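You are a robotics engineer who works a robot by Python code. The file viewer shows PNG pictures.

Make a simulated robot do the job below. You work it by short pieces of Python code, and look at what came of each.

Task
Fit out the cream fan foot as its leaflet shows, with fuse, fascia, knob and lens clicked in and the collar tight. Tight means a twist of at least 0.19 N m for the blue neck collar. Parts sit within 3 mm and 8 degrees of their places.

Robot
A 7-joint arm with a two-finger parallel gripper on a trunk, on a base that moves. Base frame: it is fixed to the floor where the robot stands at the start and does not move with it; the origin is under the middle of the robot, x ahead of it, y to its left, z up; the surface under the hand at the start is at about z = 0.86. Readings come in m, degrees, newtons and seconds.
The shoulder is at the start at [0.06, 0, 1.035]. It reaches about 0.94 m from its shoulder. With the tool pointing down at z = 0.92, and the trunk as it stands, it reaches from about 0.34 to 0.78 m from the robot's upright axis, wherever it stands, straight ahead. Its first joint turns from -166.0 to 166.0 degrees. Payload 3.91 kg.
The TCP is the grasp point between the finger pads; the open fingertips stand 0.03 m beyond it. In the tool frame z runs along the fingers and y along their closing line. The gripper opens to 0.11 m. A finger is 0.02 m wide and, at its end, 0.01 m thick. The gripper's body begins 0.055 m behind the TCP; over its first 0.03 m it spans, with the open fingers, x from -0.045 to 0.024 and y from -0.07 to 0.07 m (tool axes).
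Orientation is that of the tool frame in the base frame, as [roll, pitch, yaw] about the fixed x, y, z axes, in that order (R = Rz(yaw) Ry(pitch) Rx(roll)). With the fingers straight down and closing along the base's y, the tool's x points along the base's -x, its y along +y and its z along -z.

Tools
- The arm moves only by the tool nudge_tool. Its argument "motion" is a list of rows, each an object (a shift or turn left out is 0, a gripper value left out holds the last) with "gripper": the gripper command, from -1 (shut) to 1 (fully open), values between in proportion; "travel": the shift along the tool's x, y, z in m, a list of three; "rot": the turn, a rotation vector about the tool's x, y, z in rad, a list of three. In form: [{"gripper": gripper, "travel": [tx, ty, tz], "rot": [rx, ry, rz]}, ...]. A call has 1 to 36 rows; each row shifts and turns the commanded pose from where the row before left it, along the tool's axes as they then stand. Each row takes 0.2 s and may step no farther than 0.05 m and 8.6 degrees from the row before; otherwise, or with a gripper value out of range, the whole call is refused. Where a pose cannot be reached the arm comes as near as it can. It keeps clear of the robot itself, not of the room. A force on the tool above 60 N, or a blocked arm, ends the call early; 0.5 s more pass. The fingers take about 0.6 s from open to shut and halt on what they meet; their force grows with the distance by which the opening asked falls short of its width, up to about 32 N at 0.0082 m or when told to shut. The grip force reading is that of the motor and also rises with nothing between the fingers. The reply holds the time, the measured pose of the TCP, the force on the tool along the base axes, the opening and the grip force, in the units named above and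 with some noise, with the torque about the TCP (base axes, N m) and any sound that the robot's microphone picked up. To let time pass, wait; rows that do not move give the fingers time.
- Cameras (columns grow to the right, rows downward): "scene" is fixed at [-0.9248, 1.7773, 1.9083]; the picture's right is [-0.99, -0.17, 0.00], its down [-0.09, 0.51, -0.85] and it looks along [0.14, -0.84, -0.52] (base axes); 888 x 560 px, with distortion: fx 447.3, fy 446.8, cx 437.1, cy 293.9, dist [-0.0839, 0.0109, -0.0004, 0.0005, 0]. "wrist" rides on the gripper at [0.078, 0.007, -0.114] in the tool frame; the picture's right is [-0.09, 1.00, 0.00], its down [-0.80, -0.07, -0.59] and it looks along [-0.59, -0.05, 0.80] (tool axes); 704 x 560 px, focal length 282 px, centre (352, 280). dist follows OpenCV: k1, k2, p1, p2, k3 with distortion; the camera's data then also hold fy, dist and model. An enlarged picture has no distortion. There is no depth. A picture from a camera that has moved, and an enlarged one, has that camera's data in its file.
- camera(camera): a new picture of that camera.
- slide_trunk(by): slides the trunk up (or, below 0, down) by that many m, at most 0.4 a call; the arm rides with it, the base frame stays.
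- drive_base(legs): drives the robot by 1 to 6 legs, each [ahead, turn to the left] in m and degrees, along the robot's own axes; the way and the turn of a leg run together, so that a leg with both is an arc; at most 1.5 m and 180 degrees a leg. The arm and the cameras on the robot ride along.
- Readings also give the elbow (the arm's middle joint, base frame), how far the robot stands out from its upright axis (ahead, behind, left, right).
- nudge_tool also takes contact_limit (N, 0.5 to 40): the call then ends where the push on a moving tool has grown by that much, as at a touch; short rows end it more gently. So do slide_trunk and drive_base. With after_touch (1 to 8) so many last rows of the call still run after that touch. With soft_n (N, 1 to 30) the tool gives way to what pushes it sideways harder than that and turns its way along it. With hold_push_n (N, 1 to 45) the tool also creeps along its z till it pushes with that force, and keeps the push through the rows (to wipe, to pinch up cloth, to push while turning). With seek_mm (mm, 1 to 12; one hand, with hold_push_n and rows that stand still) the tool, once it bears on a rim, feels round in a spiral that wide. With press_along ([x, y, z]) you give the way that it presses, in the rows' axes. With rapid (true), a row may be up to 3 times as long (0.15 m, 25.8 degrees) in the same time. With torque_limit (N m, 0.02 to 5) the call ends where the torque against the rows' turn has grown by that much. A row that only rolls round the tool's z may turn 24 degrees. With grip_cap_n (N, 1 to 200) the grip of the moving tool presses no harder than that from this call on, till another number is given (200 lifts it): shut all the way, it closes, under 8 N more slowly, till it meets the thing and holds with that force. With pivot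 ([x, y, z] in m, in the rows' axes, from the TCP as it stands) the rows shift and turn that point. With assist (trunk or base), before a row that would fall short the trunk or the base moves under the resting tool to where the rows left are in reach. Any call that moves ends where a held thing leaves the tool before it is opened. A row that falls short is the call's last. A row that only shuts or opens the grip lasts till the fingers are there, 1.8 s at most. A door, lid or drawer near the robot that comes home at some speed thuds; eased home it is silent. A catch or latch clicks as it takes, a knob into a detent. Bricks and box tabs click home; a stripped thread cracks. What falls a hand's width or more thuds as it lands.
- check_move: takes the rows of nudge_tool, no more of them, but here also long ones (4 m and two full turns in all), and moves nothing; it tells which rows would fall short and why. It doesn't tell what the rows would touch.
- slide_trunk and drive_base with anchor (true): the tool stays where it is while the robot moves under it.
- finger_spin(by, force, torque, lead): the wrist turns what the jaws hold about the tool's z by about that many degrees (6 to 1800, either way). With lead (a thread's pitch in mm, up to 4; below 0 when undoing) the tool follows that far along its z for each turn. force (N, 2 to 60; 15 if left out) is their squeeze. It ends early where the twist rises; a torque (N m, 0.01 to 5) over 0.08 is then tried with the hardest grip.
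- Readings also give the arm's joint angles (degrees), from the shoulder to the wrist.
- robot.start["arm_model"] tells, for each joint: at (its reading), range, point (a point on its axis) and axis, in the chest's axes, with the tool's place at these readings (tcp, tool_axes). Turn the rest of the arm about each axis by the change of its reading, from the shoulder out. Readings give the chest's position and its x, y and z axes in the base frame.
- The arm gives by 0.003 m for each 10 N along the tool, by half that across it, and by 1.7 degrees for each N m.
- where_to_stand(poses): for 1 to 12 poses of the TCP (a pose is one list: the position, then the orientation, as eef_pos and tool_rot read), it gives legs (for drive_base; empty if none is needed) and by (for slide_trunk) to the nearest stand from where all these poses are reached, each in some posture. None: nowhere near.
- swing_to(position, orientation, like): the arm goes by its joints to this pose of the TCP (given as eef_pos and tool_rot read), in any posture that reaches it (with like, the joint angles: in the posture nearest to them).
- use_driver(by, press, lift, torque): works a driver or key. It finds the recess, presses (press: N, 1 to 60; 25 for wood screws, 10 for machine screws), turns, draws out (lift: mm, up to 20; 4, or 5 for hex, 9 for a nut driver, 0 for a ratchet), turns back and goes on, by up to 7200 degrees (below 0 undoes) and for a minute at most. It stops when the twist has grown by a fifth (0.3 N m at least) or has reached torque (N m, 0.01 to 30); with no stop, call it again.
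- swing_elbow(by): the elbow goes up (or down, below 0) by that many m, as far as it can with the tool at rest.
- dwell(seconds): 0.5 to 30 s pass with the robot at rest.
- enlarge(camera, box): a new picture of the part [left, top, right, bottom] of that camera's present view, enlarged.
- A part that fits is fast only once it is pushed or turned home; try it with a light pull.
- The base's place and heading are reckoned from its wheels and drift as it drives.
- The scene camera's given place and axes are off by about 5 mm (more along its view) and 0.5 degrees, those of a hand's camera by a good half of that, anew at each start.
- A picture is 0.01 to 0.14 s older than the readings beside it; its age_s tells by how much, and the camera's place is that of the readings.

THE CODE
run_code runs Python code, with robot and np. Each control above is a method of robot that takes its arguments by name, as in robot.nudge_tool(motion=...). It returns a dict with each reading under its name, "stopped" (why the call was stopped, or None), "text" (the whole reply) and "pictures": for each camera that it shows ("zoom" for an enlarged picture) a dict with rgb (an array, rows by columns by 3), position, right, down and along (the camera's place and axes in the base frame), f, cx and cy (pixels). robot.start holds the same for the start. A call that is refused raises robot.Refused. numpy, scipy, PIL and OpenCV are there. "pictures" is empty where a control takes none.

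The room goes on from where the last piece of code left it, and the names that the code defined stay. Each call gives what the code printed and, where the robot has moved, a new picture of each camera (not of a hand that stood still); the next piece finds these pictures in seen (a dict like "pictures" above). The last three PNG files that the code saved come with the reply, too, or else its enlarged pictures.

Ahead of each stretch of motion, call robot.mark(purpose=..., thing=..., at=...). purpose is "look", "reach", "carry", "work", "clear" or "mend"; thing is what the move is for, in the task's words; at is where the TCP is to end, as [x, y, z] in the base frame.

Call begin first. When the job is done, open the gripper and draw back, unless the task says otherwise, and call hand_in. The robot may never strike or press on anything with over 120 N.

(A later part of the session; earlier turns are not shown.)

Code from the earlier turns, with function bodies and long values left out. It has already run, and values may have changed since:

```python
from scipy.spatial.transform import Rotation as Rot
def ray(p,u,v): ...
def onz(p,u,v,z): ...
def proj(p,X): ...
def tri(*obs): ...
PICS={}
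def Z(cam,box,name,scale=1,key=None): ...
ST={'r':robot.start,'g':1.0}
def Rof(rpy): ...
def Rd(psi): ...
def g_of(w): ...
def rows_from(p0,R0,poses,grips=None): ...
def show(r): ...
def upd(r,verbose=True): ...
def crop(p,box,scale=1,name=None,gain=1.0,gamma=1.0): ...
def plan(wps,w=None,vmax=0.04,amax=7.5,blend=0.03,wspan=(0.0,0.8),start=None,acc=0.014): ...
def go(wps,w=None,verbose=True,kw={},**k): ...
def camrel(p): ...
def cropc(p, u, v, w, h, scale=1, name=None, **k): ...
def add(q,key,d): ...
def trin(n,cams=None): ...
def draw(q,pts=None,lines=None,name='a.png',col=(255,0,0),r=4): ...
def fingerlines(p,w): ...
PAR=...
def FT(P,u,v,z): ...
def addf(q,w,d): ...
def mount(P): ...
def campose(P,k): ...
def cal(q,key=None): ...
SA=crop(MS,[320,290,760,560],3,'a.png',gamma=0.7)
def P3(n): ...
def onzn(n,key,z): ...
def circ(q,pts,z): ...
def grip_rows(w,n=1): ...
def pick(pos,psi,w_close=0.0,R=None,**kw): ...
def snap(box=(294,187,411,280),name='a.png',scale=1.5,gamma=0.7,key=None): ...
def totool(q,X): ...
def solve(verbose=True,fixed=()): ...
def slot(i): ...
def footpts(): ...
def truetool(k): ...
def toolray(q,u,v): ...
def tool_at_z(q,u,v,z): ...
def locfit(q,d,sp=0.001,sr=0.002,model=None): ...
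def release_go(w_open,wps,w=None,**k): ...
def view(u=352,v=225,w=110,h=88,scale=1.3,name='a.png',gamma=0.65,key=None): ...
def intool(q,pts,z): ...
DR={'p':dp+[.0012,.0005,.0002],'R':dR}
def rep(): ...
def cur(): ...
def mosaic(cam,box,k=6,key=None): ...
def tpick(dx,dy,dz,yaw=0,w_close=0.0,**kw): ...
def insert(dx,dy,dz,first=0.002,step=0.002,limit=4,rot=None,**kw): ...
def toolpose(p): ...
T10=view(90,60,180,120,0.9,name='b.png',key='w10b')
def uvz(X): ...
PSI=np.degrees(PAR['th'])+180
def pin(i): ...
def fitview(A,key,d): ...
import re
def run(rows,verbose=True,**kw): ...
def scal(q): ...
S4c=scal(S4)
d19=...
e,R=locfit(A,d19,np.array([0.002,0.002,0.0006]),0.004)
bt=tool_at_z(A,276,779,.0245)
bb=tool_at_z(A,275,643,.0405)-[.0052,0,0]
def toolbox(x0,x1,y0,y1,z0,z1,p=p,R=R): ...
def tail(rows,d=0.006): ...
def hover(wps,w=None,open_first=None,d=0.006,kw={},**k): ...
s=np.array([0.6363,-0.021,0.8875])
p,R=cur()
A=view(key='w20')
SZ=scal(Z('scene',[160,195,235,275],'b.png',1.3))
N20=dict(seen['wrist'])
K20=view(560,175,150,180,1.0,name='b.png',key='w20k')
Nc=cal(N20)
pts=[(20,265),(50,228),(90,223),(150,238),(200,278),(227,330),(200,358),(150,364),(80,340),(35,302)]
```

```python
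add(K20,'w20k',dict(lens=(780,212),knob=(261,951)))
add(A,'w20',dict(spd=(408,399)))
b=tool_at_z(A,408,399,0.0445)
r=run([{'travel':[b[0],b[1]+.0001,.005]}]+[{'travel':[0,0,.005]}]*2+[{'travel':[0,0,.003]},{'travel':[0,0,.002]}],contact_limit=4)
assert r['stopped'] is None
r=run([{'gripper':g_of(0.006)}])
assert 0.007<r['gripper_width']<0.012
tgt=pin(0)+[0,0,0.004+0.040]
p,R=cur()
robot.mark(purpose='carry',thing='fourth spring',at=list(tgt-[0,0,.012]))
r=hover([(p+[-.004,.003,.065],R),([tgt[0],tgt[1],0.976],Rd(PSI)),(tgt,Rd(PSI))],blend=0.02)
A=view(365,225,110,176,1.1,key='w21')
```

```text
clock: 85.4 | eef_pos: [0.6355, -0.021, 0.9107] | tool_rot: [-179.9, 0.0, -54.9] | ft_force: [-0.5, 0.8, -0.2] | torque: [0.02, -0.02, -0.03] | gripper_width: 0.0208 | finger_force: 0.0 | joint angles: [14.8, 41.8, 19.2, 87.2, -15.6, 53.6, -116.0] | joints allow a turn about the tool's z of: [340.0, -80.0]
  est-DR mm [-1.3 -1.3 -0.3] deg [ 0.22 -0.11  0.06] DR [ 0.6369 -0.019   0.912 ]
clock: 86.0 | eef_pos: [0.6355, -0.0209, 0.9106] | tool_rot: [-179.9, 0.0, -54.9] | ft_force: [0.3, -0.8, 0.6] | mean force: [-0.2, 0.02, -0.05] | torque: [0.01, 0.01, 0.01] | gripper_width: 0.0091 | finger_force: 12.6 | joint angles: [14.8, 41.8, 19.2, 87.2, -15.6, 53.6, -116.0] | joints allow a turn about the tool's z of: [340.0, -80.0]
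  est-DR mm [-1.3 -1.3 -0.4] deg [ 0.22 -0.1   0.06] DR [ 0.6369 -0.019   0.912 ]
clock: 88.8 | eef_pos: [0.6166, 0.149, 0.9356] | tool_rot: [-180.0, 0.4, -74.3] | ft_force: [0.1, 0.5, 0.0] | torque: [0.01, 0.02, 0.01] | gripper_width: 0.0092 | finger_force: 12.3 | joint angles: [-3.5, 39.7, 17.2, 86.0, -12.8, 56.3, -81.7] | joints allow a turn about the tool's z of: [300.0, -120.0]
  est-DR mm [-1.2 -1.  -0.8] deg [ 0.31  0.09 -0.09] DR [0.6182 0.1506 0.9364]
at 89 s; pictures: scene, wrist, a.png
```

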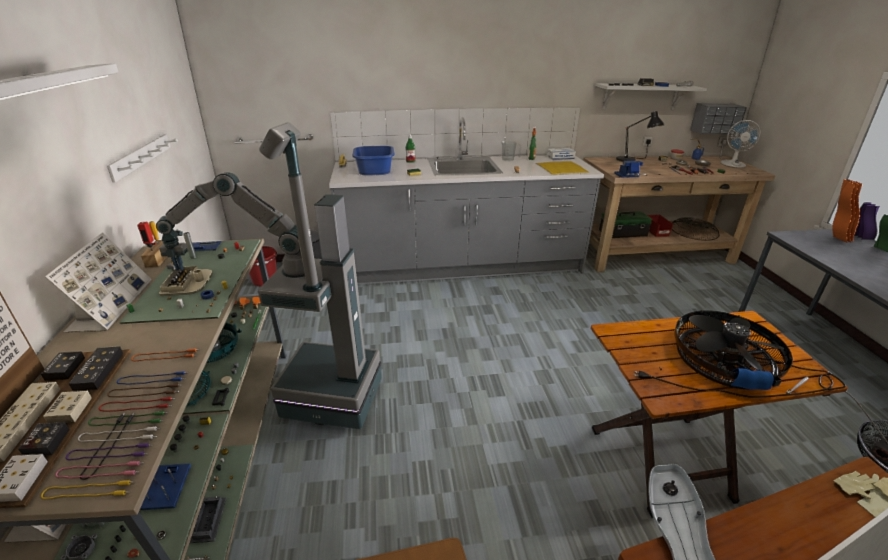

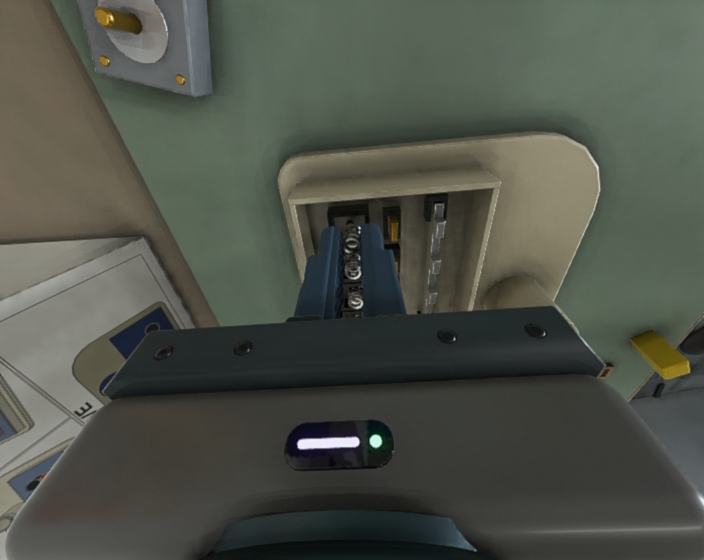

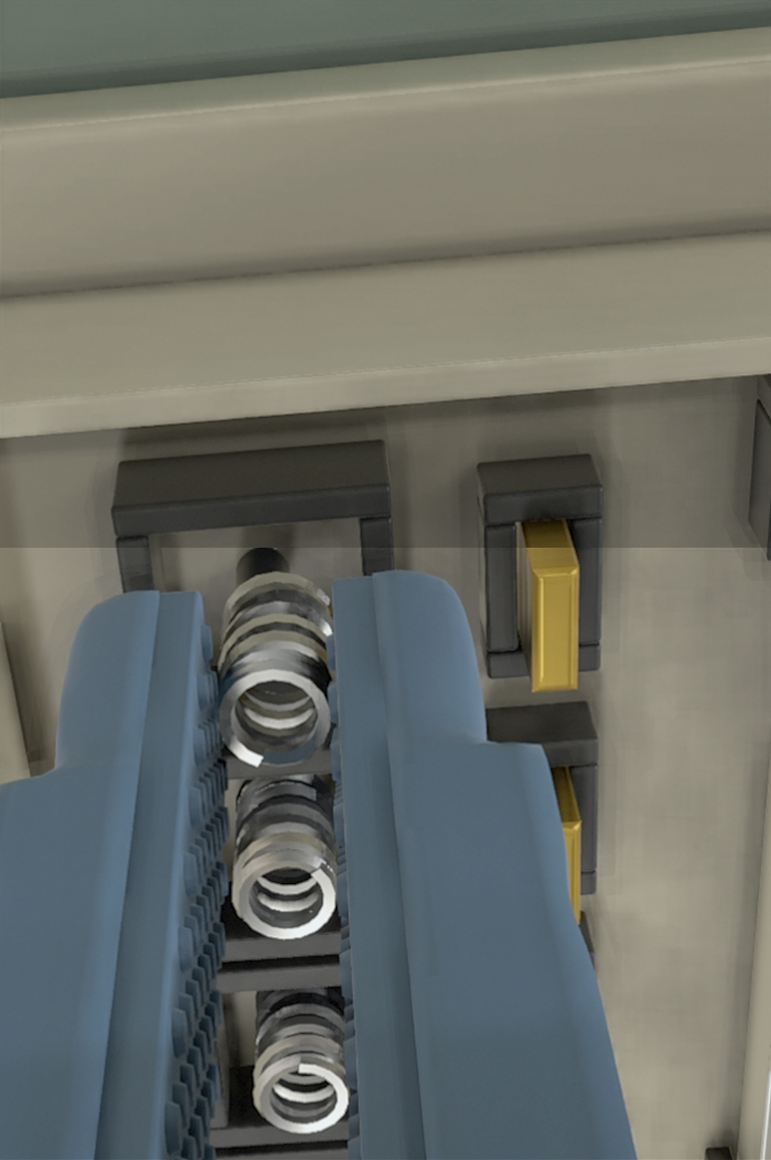

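```python
d21=dict(k0FL=(112,510),k0BL=(389,485),s0FL=(484,494),s0BL=(602,485),s0FR=(489,678),s0BR=(599,669),s1BL=(597,735),s1BR=(595,893))
e,R=locfit(A,d21,np.array([0.002,0.002,0.0004]),0.002); print(e,cur()[0])
s=R.inv().apply(pin(0)-e); bt=tool_at_z(A,274,717,.0245); bb=tool_at_z(A,277,572,.0405)-[.0052,0,0]; print('pin',s*1000,'top',bt*1000,'bottom',bb*1000)
dx,dy=s[0]-bb[0],s[1]-(bb[1]+bt[1])/2; print(dx,dy)
T21=view(150,55,150,110,0.9,name='b.png',key='w21t')
assert abs(dx)<.002 and abs(dy)<.0025
DR['p'][:2]=e[:2]
r=insert(dx,dy,0.0115,first=0.001,limit=4)
A=view(365,225,110,88,1.1)
```

```text
locfit shift [-1.3 -0.2  0.1 -0.3 -0.   0.1] res [0.6 0.3 0.5 0.2 0.7 0.5 1.5 0.5]
[0.6169 0.1505 0.9364] [0.6182 0.1506 0.9364]
pin [ 0.1944 -1.3198 44.064 ] top [ 0.4746 -0.2017 24.5   ] bottom [ 0.7846  0.5303 40.5   ]
-0.0005902164900880638 -0.0014840699867319953
clock: 90.7 | eef_pos: [0.6178, 0.1524, 0.9237] | tool_rot: [179.9, -0.2, -74.2] | ft_force: [0.1, -0.3, -0.4] | torque: [-0.03, 0.01, 0.02] | gripper_width: 0.0092 | finger_force: 12.4 | joint angles: [-4.1, 40.7, 16.8, 85.9, -13.4, 55.5, -81.1] | joints allow a turn about the tool's z of: [300.0, -120.0]
  est-DR mm [0.4 1.4 0.3] deg [-0.12 -0.   -0.11] DR [0.6182 0.1514 0.9249]
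  went (tool, mm) [-2.4 -2.6  9. ]
at 91 s; pictures: scene, wrist, b.png, a.png
```

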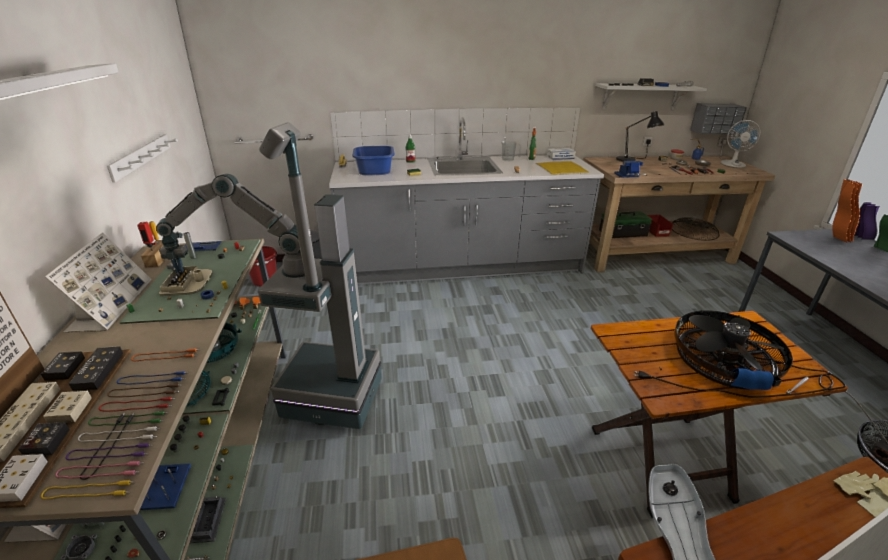

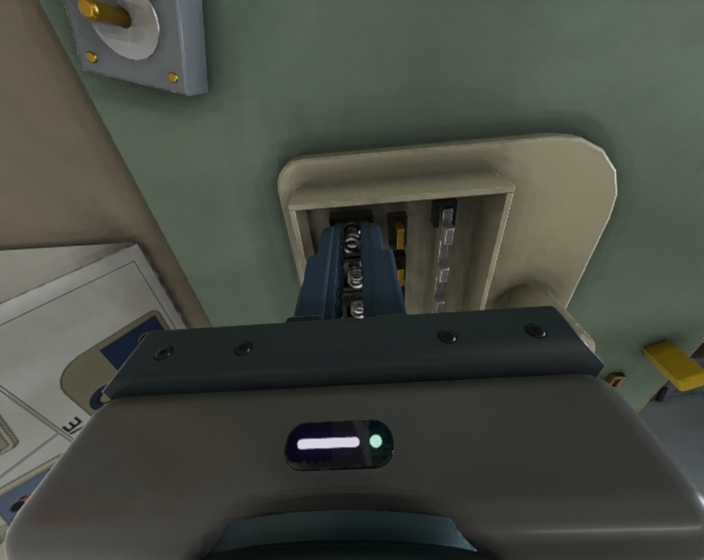

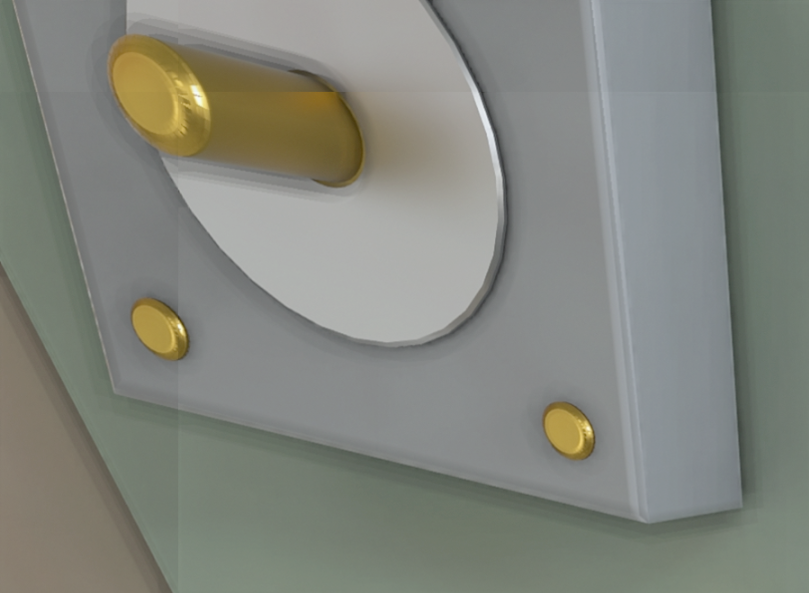

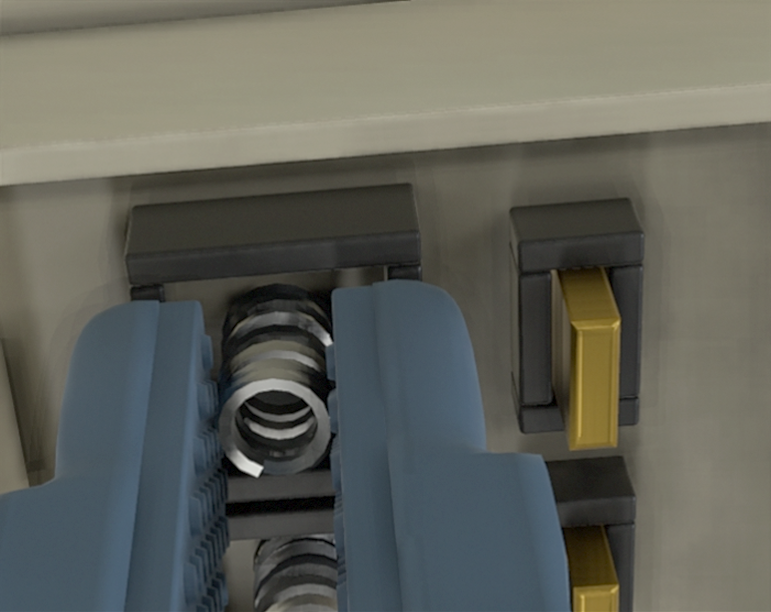

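```python
add(T10,'w10b',dict(timtop=(186,150),tr1=(263,375),tr2=(676,474),tc1=(228,438),tc2=(764,563),tb2=(893,545)))
add(T21,'w21t',dict(timtop=(145,88),tr1=(156,328),tr2=(566,430),tc1=(113,392),tc2=(645,522),tb2=(743,507)))
PICS['w21t']['DR']=(e,PICS['w21t']['DR'][1])
add(SA,'s0',dict(tr1=(226,128),tr2=(327,139)))
for k in ['w15','w15h']: PICS[k]['DR']=(PICS[k]['DR'][0]+[.0009,-.0012,0],PICS[k]['DR'][1])
for k in ['w20','w20k']: PICS[k]['DR']=(PICS[k]['DR'][0]+[-.0013,-.0002,0],PICS[k]['DR'][1])
solve(False)
ZM=0.8712
for n in ['grbA','grbB','whbA','whbB','whtA','whtB','timtop','tr1','tr2','tc1','tc2','tb2','lens','knob','red','spd']: print(n,P3(n))
g=np.array([onzn(n,'w13g',ZM) for n in ['grbA','grbB','grbC']]);print(g,np.linalg.norm(g[1]-g[0]),np.linalg.norm(g[2]-g[1]))
gc=(g[0]+g[2])/2; ga=np.degrees(np.arctan2(*(g[2]-g[1])[1::-1])); gb=np.degrees(np.arctan2(*(g[0]-g[1])[1::-1])); print(gc,ga,gb)
p,R=cur()
def chk(wps):
    p,R=cur(); print(robot.check_move(motion=rows_from(p,R,[(np.array(q),Q) for q,Q in wps]))['text'])
for psi in [ga+180,ga+90,ga+270]:
    print(psi); chk([(p+[0,0,.05],R),([gc[0],gc[1],.955],Rd(psi)),([gc[0],gc[1],.922],Rd(psi))])
print(robot.where_to_stand(poses=[[gc[0],gc[1],.922,180,0,ga+180],[gc[0],gc[1],.955,180,0,ga+180]])['text'])
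```

```text
rms 0.85 worst [('pin0', 'w4', np.float64(2.9)), ('k1FL', 'w14', np.float64(2.7)), ('k0FL', 'w12', np.float64(2.6)), ('fasc1', 's0', np.float64(2.4)), ('k0BR', 'w1', np.float64(2.2)), ('pin1', 'w4', np.float64(2.1))] fing [-0.3 -0.4 -0.2  1.2 -0.1 -0.9 -0.4 -0.9 -0.1  1.4 -0.2 -1.3 -0.   0.3  0.1  0.7]
grbA [0.6438 0.4593 0.8723]
grbB [0.6278 0.4663 0.8722]
whbA [0.4333 0.3876 0.872 ]
whbB [0.4284 0.4047 0.872 ]
whtA [0.4502 0.3923 0.9055]
whtB [0.4457 0.4097 0.9051]
timtop [0.7211 0.076  0.9119]
tr1 [0.737  0.0912 0.8935]
tr2 [0.7059 0.0919 0.8938]
tc1 [0.7427 0.0965 0.8922]
tc2 [0.7003 0.0972 0.8941]
tb2 [0.6997 0.0972 0.8745]
lens [ 0.5548 -0.1354  0.8886]
knob [ 0.5346 -0.0688  0.8874]
red [ 0.5077 -0.1804  0.9069]
spd [ 0.6358 -0.0199  0.8879]
[[0.6444 0.4594 0.8712]
 [0.6283 0.4666 0.8712]
 [0.6352 0.4829 0.8712]] 0.017621610496640603 0.01772723856529999
[0.6398 0.4712 0.8712] 67.02793921580796 -23.901269643542975
247.02793921580798
would fall short: row 2, 3 (row 2: the arm is stretched; short by 0.036 m and 4.0 degrees; no clear posture reaches the last pose from here; it does with the base 0.1 m ahead and 0.0 to the left; it does with the tool turned by [28.0, -12.0, 0.0] degrees about the base axes; with assist the robot looks for a place from which the rows are in reach)
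157.02793921580798
would fall short: row 2, 3 (row 2: the arm is stretched; short by 0.035 m and 14.0 degrees; no clear posture reaches the last pose from here; it does with the base 0.1 m ahead and 0.0 to the left; it does with the tool turned by [28.0, -12.0, 0.0] degrees about the base axes; with assist the robot looks for a place from which the rows are in reach)
337.027939215808
would fall short: row 2, 3 (row 2: the arm is stretched; short by 0.036 m and 6.0 degrees; no clear posture reaches the last pose from here; it does with the base 0.1 m ahead and 0.0 to the left; it does with the tool turned by [28.0, -12.0, 0.0] degrees about the base axes; with assist the robot looks for a place from which the rows are in reach)
legs: [[0.0, -90.0], [-0.225, 0.0], [0.0, 105.0]]
by: 0.1
at 91 s; pictures: scene, wrist
```

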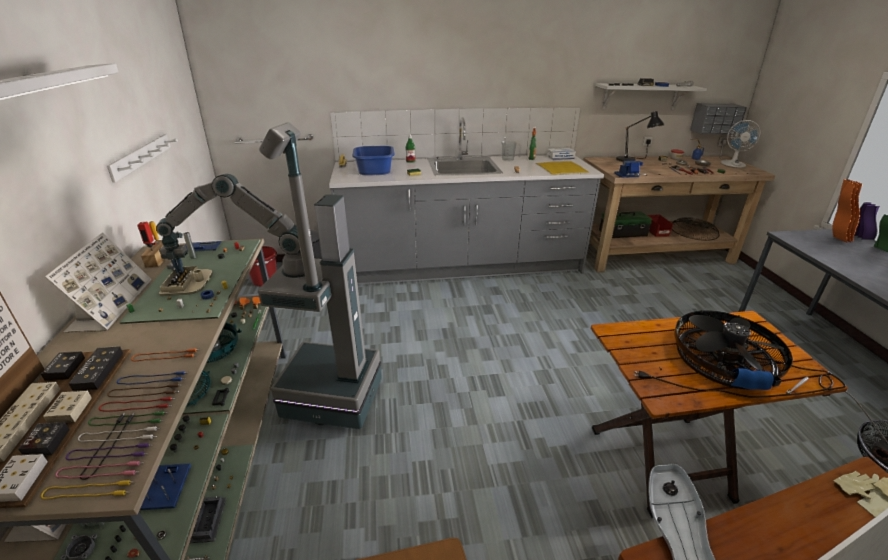

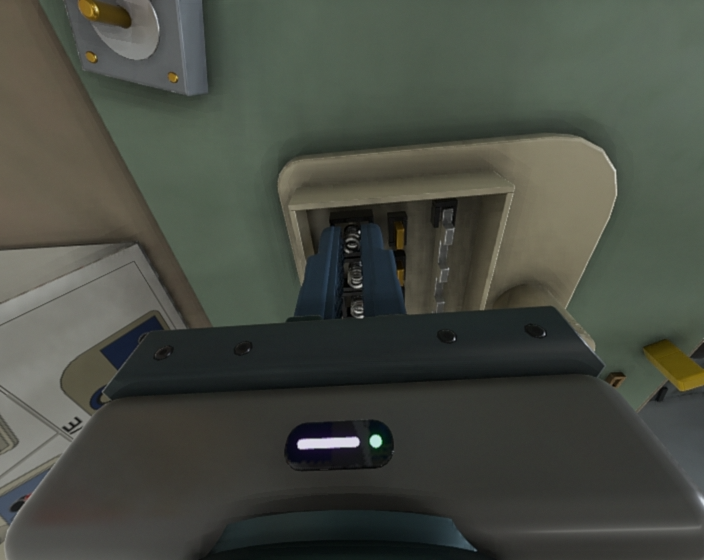

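```python
def Rt(psi,th): return Rd(psi)*Rot.from_rotvec([0,-np.radians(th),0])
gpsi=ga+180
for th in [10,13,16,20]:
    Q=Rt(gpsi,th); G=np.array([gc[0],gc[1],0.899])-Q.apply([0,0,.023])
    print(th,G); chk([(p+[0,0,.05],R),(G+[-.01,-.01,.045],Q),(G+[0,0,.026],Q),(G,Q)])
```

```text
10 [0.6383 0.4675 0.9217]
every row is in reach
13 [0.6378 0.4664 0.9214]
every row is in reach
16 [0.6374 0.4653 0.9211]
every row is in reach
20 [0.6368 0.4639 0.9206]
every row is in reach
at 91 s; pictures: scene, wrist
```

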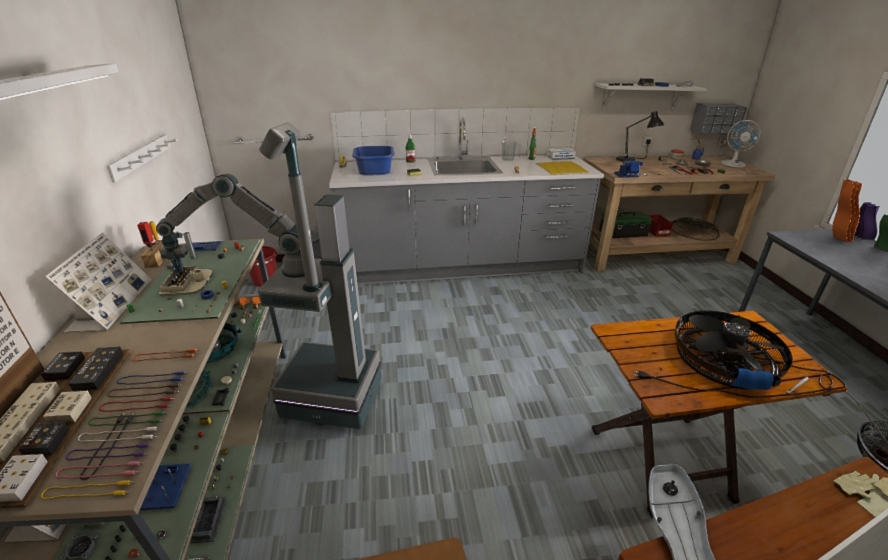

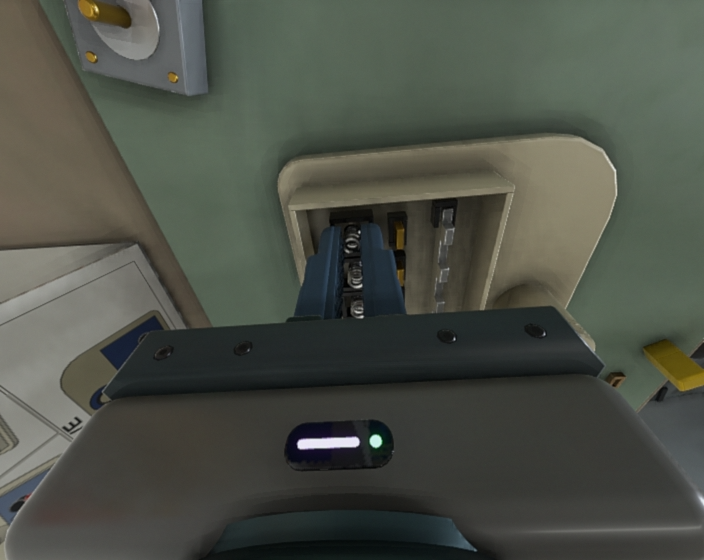

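```python
Q=Rt(gpsi,14); G=np.array([gc[0],gc[1],0.899])-Q.apply([0,0,.023]); p,R=cur()
robot.mark(purpose='reach',thing='green key',at=list(G))
r=hover([(p+[0,0,.045],R),(G+[-.006,-.015,.05],Q),(G+[0,0,.026],Q)],open_first=0.016,w=0.03,wspan=(0.3,0.7),blend=0.02)
A=view(352,225,110,110,1.3,key='w22')
```

```text
clock: 94.2 | eef_pos: [0.638, 0.4655, 0.9474] | tool_rot: [-179.9, 14.0, -113.1] | ft_force: [0.9, 0.5, 0.3] | torque: [-0.01, -0.03, 0.01] | gripper_width: 0.0304 | finger_force: 0.1 | joint angles: [-32.6, 60.7, 12.3, 43.0, -4.3, 64.5, -28.0] | joints allow a turn about the tool's z of: [210.0, -150.0]
  est-DR mm [ 0.4 -0.2  0.4] deg [ 0.06 -0.07 -0.17] DR [0.6377 0.466  0.9473]
at 94 s; pictures: scene, wrist, a.png
```

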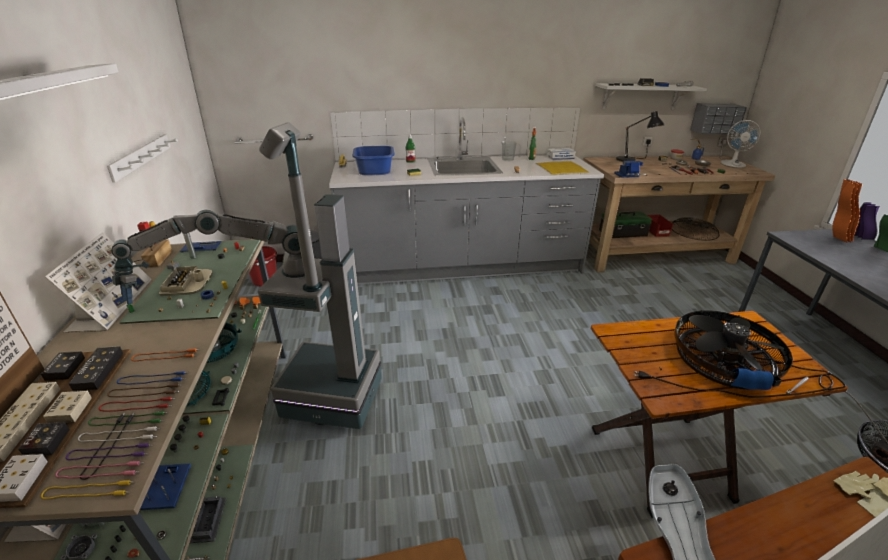

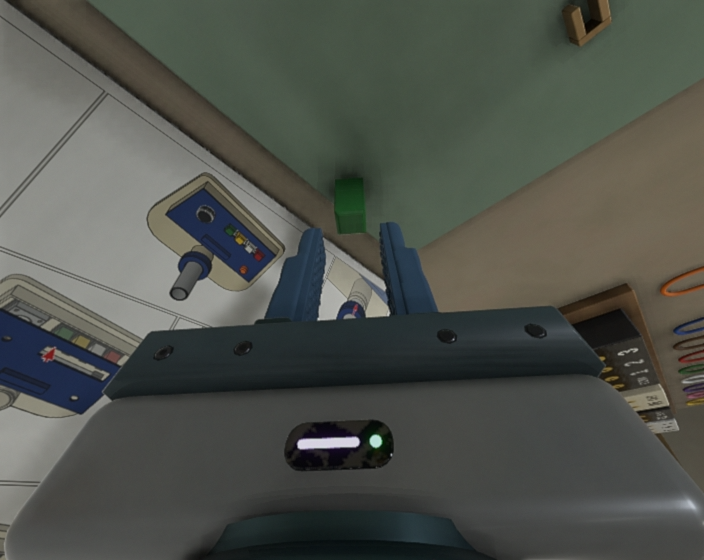

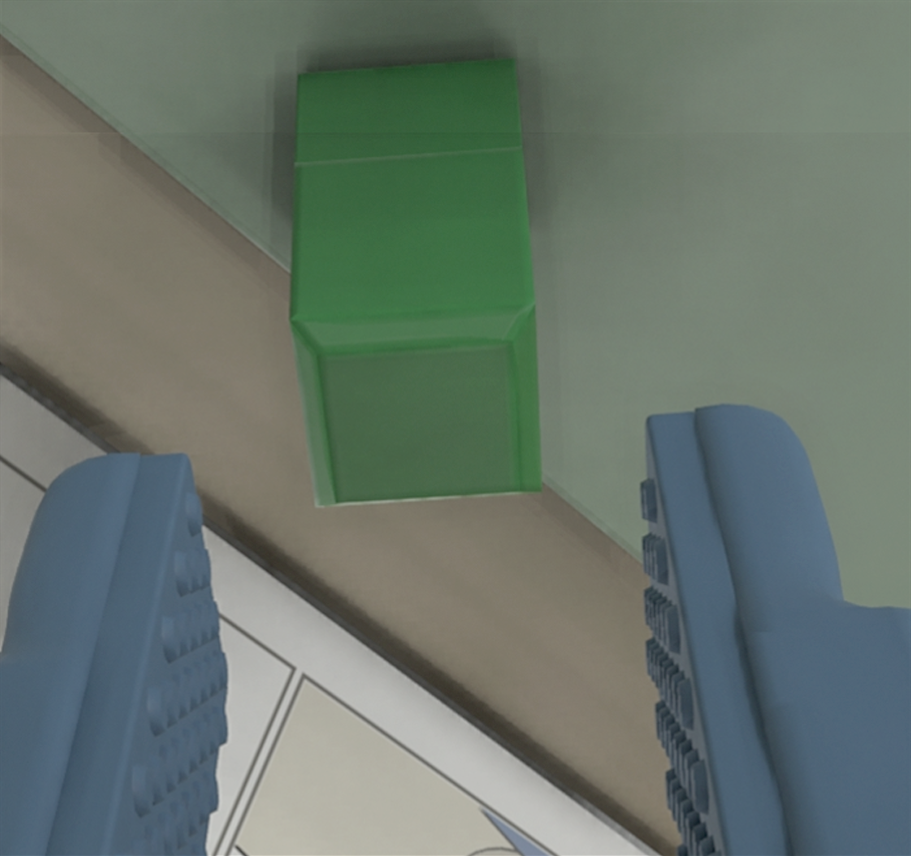

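```python
Ac=cal(A)
def ang(d): return float(np.degrees(np.arctan2(d[1],d[0])))
def quad(Ac,pts,z):
    X=np.array([onz(Ac,u,v,z) for u,v in pts]); 
    L=[round(float(np.linalg.norm(X[(i+1)%4]-X[i]))*1000,2) for i in range(4)]
    an=[round((ang(X[(i+1)%4]-X[i])+45)%90-45,1) for i in range(4)]
    return X.mean(0),L,an
for z in [.903,.9045,.906]: print(quad(Ac,[(290,319),(535,303),(542,490),(315,506)],z))
for z in [.870,.8712,.8725]:
    b=np.array([onz(Ac,u,v,z) for u,v in [(299,73),(514,58)]]); d=b[1]-b[0]; n=np.array([d[1],-d[0],0]);n/=np.linalg.norm(n)
    print(z,np.linalg.norm(d)*1000,ang(d),b.mean(0)+.009*n)
```

```text
(array([0.6401, 0.4713, 0.903 ]), [17.99, 17.89, 18.11, 18.08], [-24.1, -23.9, -23.5, -24.2])
(array([0.6395, 0.4703, 0.9045]), [17.79, 17.69, 17.9, 17.88], [-24.1, -23.9, -23.5, -24.2])
(array([0.639 , 0.4692, 0.906 ]), [17.59, 17.49, 17.7, 17.68], [-24.1, -23.9, -23.5, -24.2])
0.87 17.836545868796772 155.88513124014935 [0.64   0.4712 0.87  ]
0.8712 17.708237624131453 155.88513124014946 [0.6397 0.4706 0.8712]
0.8725 17.569237025744 155.8851312401494 [0.6393 0.4699 0.8725]
at 94 s; pictures: none, as the robot has not moved
```

```python
Q=Rt(246.0,14); K=np.array([0.6399,0.4709,0.899]); G=K-Q.apply([0,-.0001,.023])
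r=pick(G,None,0.0,R=Q)
assert 0.015<r['gripper_width']<0.019
KB=Q.inv().apply(np.array([K[0],K[1],ZM])-G); print(KB)   # key's bottom centre in the tool
Q2=Rt(PSI,14); tgt=FT(PAR,3*PAR['pitch'],0,0.9025)-Q2.apply(KB)
p,R=cur()
robot.mark(purpose='carry',thing='green key',at=list(tgt-[0,0,.016]))
r=hover([(p+[-.004,-.006,.05],R),(tgt+[0,0,.026],Q2),(tgt,Q2)],blend=0.02)
A=view(365,185,130,200,1.1,key='w23')
```

```text
clock: 95.8 | eef_pos: [0.6389, 0.4651, 0.9193] | tool_rot: [-179.9, 14.0, -114.1] | ft_force: [1.0, 0.0, -0.3] | mean force: [0.03, 0.02, 0.05] | torque: [0.0, -0.03, -0.01] | gripper_width: 0.0168 | finger_force: 32.1 | joint angles: [-32.6, 61.9, 11.9, 44.9, -4.3, 61.4, -27.1] | joints allow a turn about the tool's z of: [220.0, -160.0]
  est-DR mm [ 1.4 -0.3 -0.7] deg [-0.02 -0.15 -0.17] DR [0.6375 0.4659 0.9213]
  at [0.6375 0.4659 0.9213] [ 180.   14. -114.]
[ 0.0067 -0.0001  0.05  ]
clock: 99.0 | eef_pos: [0.5988, 0.2196, 0.9525] | tool_rot: [-179.9, 14.1, -74.1] | ft_force: [0.1, -0.3, -0.8] | torque: [0.01, 0.01, 0.01] | gripper_width: 0.0168 | finger_force: 32.1 | joint angles: [-0.9, 40.1, 25.1, 85.2, -2.2, 56.2, -84.1] | joints allow a turn about the tool's z of: [290.0, -120.0]
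  est-DR mm [ 0.9 -0.1  1.1] deg [ 0.2  -0.06 -0.24] DR [0.5983 0.2199 0.9526]
at 99 s; pictures: scene, wrist, a.png
```

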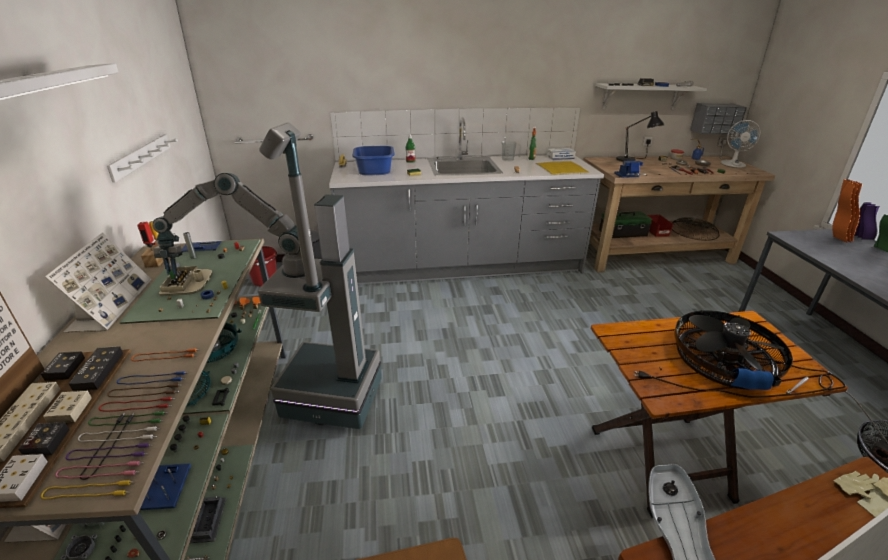

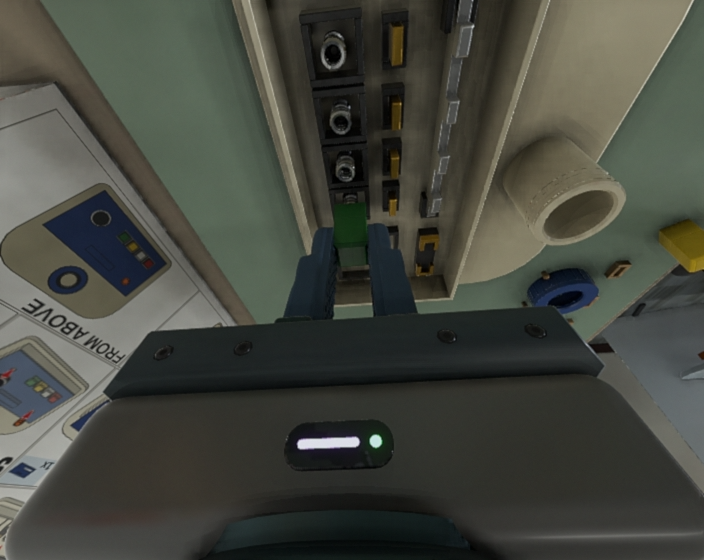

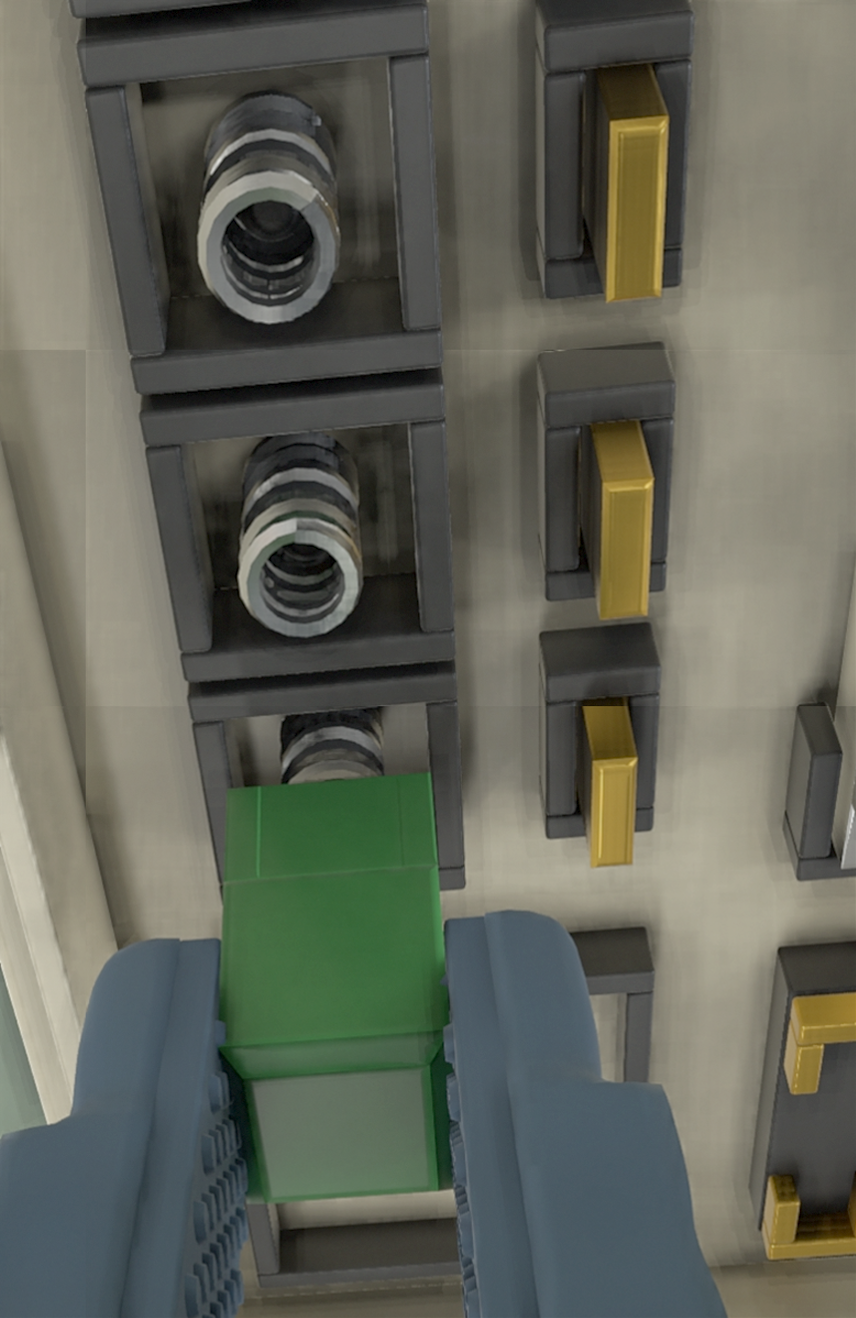

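```python
d23=dict(k1FL=(78,43),k1BL=(426,6),k1FR=(135,394),k1BR=(441,367),k2FL=(140,412),k2BL=(443,385),k2FR=(185,683),k2BR=(454,660),k3FL=(189,698),k3BL=(456,674),k3BR=(464,888),s1FL=(544,27),s1BL=(693,12),s1FR=(547,298),s1BR=(680,285),s2FL=(546,396),s2BL=(674,383),s2FR=(549,600),s2BR=(665,589),s3FL=(547,678),s3BL=(659,667),s3FR=(549,838),s3BR=(652,830))
e,R=locfit(A,d23,np.array([0.002,0.002,0.0005]),0.002); print(e,cur()[0],R.as_euler('xyz',degrees=True))
def withpose(A,e,R):
    t,Rm=mount(PAR); M=(R*Rm).as_matrix(); q=dict(A); q.update(position=e+R.apply(t),right=M[:,0],down=M[:,1],along=M[:,2]); return q
Ac=withpose(A,e,R); zb=(e+R.apply(KB))[2]; print('bottom z',zb,uvz(e+R.apply(KB)))
print([uvz(onz(Ac,u,v,zb)) for u,v in [(228,789),(430,773)]])
print([uvz(onz(Ac,u,v,zb+.0323)) for u,v in [(220,1047),(446,1030),(350,1194)]])
print('springs',[uvz(onz(Ac,u,v,.8986)) for u,v in [(269,255),(300,583)]], PAR['pitch'])
```

```text
locfit shift [-0.2  0.5  0.7  0.3  0.2  0.2] res [0.8 0.3 0.4 1.2 1.2 0.4 0.3 0.7 0.6 0.6 0.9 0.8 0.8 0.7 0.6 0.6 0.8 1.3 0.4 0.8 0.9 1.2 0.2]
[0.5981 0.2203 0.9533] [0.5983 0.2199 0.9526] [-179.9885   13.9862  -74.1651]
bottom z 0.9031747418225103 [ 77.9  -0.  903.2]
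[array([ 68.9,   8.7, 903.2]), array([ 69. ,  -9.2, 903.2])]
[array([ 69.8,   8.9, 935.5]), array([ 69.8,  -8.8, 935.5]), array([ 87.7,   0.2, 935.5])]
springs [array([ 26.8,   0.2, 898.6]), array([ 52.5,   0.6, 898.6])] 0.025825802822560914
at 99 s; pictures: none, as the robot has not moved
```

```python
def duv(du,dv,dz=0):
    c,s=np.cos(PAR['th']),np.sin(PAR['th']); return np.array([du*c+dv*s,du*s-dv*c,dz])
def winsert(dxy,dz,first=0.002,step=0.002,limit=4,yaw=0,**kw):
    p,R=cur(); R1=Rot.from_rotvec([0,0,np.radians(yaw)])*R
    n=int(np.ceil((dz-first)/step)); q=p+[dxy[0],dxy[1],-first]
    poses=[(q,R1)]+[(q-[0,0,(dz-first)*(i+1)/n],R1) for i in range(n)]
    r=run(rows_from(p,R,poses),contact_limit=limit,**kw); r['went']=p[2]-cur()[0][2]; print('  down mm',round(r['went']*1000,1)); return r
_run=run
def run(rows,verbose=True,**kw):
    p0,R0=cur(); r=_run(rows,verbose,**kw)
    m=re.search(r'stopped in row (\d+)',r['text'])
    if m and 'contact_limit' in kw:   # keep the commanded pose on the row's line
        n=int(m.group(1)); P=[p0];Q=R0
        for row in rows[:n]:
            D=Q.apply(row.get('travel',[0,0,0])); P.append(P[-1]+D); Q=Q*Rot.from_rotvec(row.get('rot',[0,0,0]))
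        if np.linalg.norm(D)>0 and abs(D[2])>0.5*np.linalg.norm(D) and 'after_touch' not in kw:
            DR['p']=P[-1]+D*(DR['p'][2]-P[-1][2])/D[2]
    return r
r=winsert(duv(-.0004,.00025),0.0205,limit=4)
A=view(365,215,110,130,1.1,key='w24')
```

```text
clock: 101.0 | eef_pos: [0.5983, 0.2194, 0.9431] | tool_rot: [-179.9, 14.1, -74.1] | ft_force: [-0.8, -0.6, 0.4] | torque: [0.03, -0.02, -0.03] | gripper_width: 0.0168 | finger_force: 32.1 | joint angles: [-0.9, 40.9, 24.9, 85.6, -2.4, 55.1, -84.3] | joints allow a turn about the tool's z of: [290.0, -120.0] | stopped in row 8: the force on the tool changed by as much as was asked; the commanded pose now lies on the row's line, as far along as the tool got
  DR z from reading
  est-DR mm [-0.5  1.1  0.3] deg [ 0.17 -0.06 -0.17] DR [0.599  0.2183 0.943 ]
  down mm 9.6
at 101 s; pictures: scene, wrist, a.png
```

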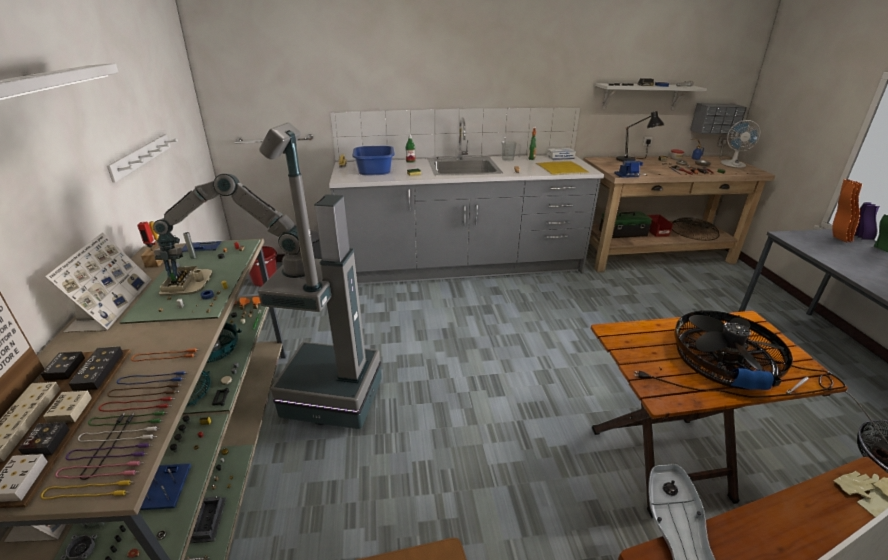

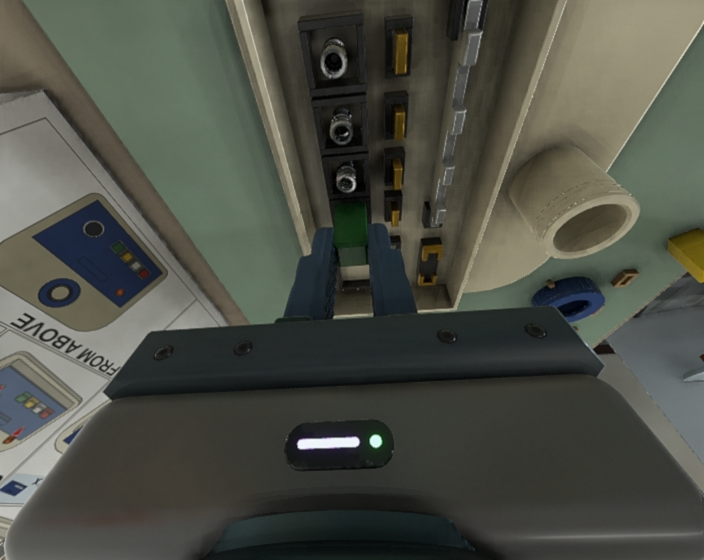

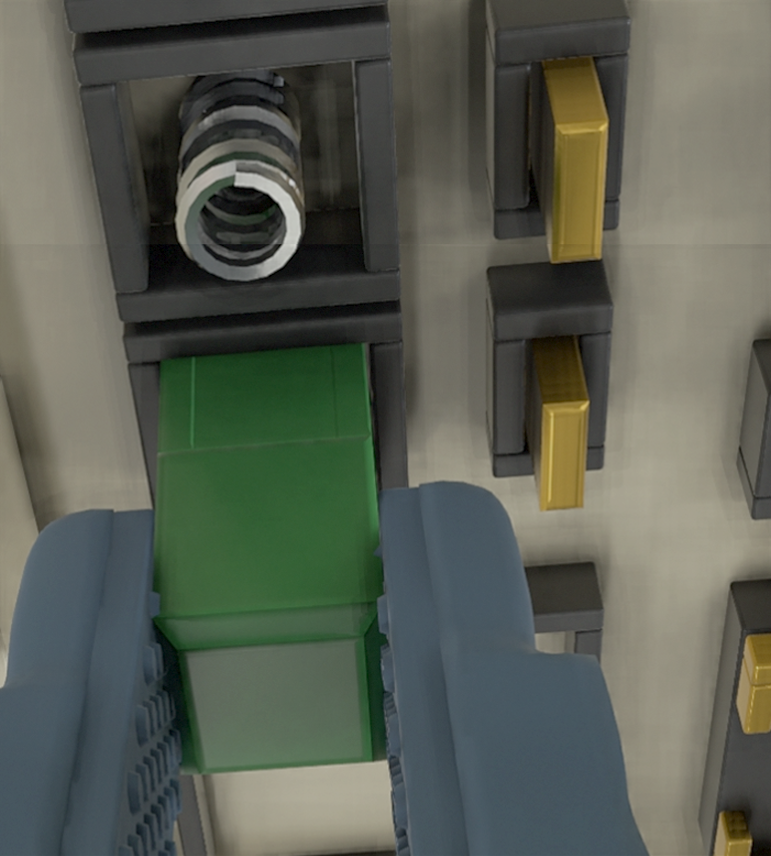

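```python
d24=dict(k1BR=(389,3),k1FR=(70,33),k2FL=(73,54),k2BL=(389,23),k2FR=(120,322),k2BR=(400,298),k3FL=(124,337),k3BL=(401,312),s2FL=(495,31),s2BL=(629,17),s2FR=(497,238),s2BR=(618,228),s3FL=(494,314),s3BL=(612,304),s3FR=(496,476),s3BR=(603,469))
e,R=locfit(A,d24,np.array([0.002,0.002,0.0007]),0.002); print(e,cur()[0],R.as_euler('xyz',degrees=True))
Ac=withpose(A,e,R); zb=(e+R.apply(KB))[2]; print('bottom z',zb,uvz(e+R.apply(KB)),PAR['zk'])
print('key',[uvz(onz(Ac,u,v,PAR['zk'])) for u,v in [(161,359),(364,344)]])
print('inner',[uvz(onz(Ac,u,v,PAR['zk'])) for u,v in [(157,363),(371,343),(116,84),(356,60),(144,291),(366,272)]])
```

```text
locfit shift [ 0.1  0.2  0.6  0.1 -0.1  0.8] res [0.7 0.5 0.5 0.1 0.4 0.  0.6 1.1 0.4 0.9 0.9 0.4 0.3 0.5 1.  0.6]
[0.5987 0.2198 0.9436] [0.5986 0.2196 0.943 ] [179.9942  14.0085 -74.2   ]
bottom z 0.8935237319883444 [ 77.3   0.4 893.5] 0.8938766282404594
key [array([ 67.8,   9.2, 893.9]), array([ 68.1,  -8.8, 893.9])]
inner [array([ 68.2,   9.6, 893.9]), array([ 68. ,  -9.4, 893.9]), array([ 42.3,   9.3, 893.9]), array([ 42.2,  -9.5, 893.9]), array([ 60.9,   9.7, 893.9]), array([ 60.9,  -9.3, 893.9])]
at 101 s; pictures: none, as the robot has not moved
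```

```python
robot.mark(purpose='carry',thing='green key',at=list(cur()[0]-[0,0,.007]))
r=winsert(duv(.0006,-.0001),0.0105,first=0.0,step=0.0015,limit=4)
A=view(365,215,110,130,1.1,key='w25')
```

```text
clock: 102.3 | eef_pos: [0.5982, 0.2196, 0.9428] | tool_rot: [-179.9, 14.1, -74.1] | ft_force: [0.6, 0.8, 1.3] | torque: [-0.02, 0.03, -0.02] | gripper_width: 0.0168 | finger_force: 31.9 | joint angles: [-0.9, 41.0, 25.0, 85.6, -2.4, 55.1, -84.2] | joints allow a turn about the tool's z of: [290.0, -120.0] | stopped in row 4: the force on the tool changed by as much as was asked; the commanded pose now lies on the row's line, as far along as the tool got
  DR z from reading
  est-DR mm [-0.3  0.6  0.2] deg [ 0.19 -0.03 -0.16] DR [0.5987 0.2191 0.9429]
  down mm 0.1
at 102 s; pictures: scene, wrist, a.png
```

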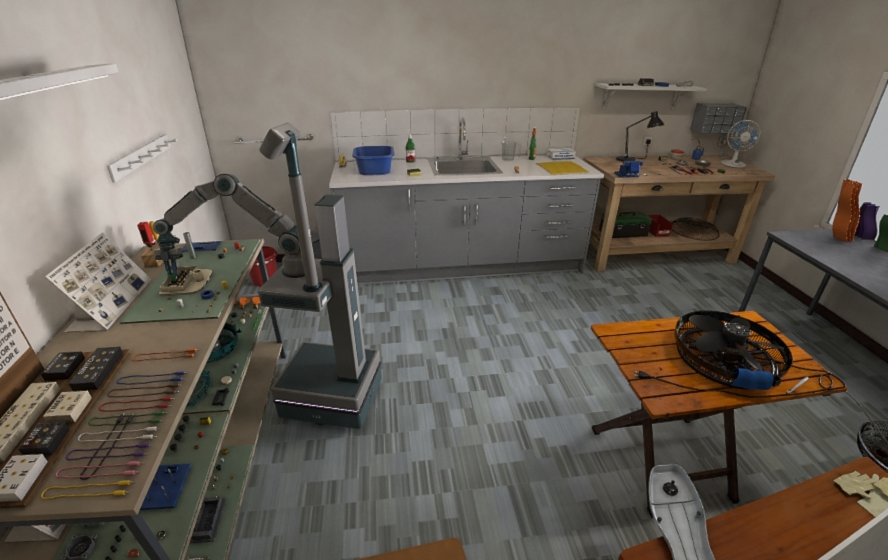

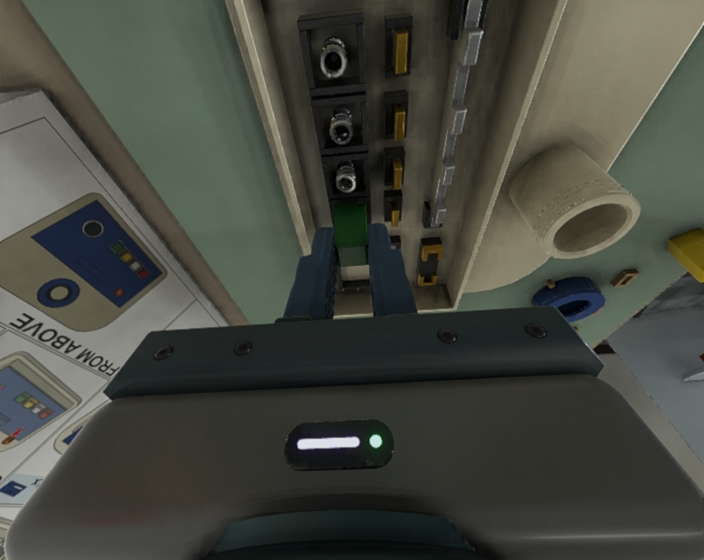

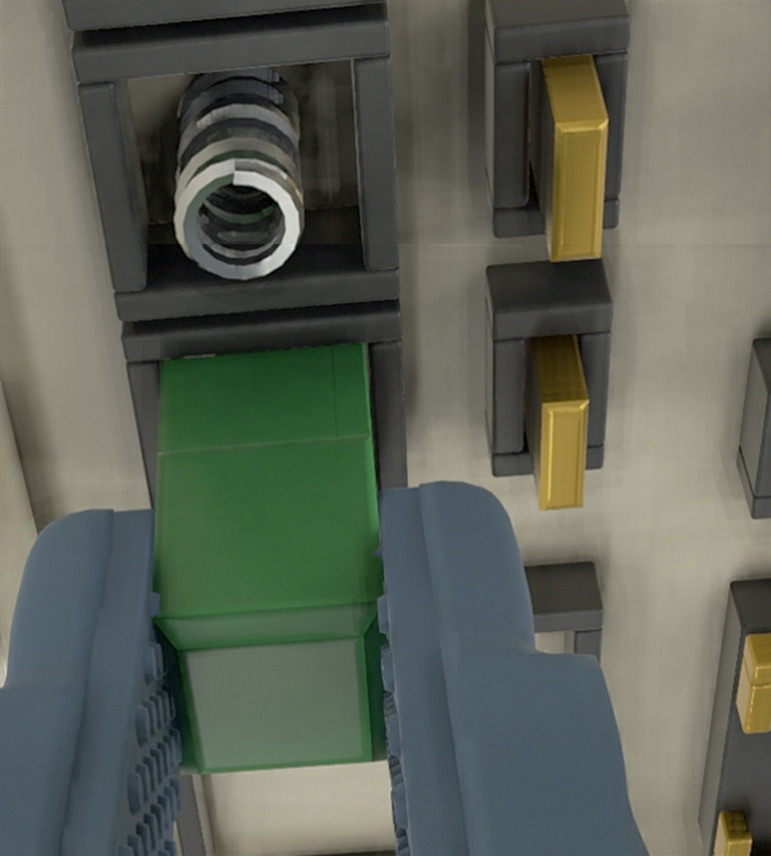

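```python
crop(A,[100,280,440,540],3.5,'a.png',gamma=0.8)
Z('scene',[163,265,187,285],'b.png');
```

```text
at 102 s; pictures: a.png, b.png
```

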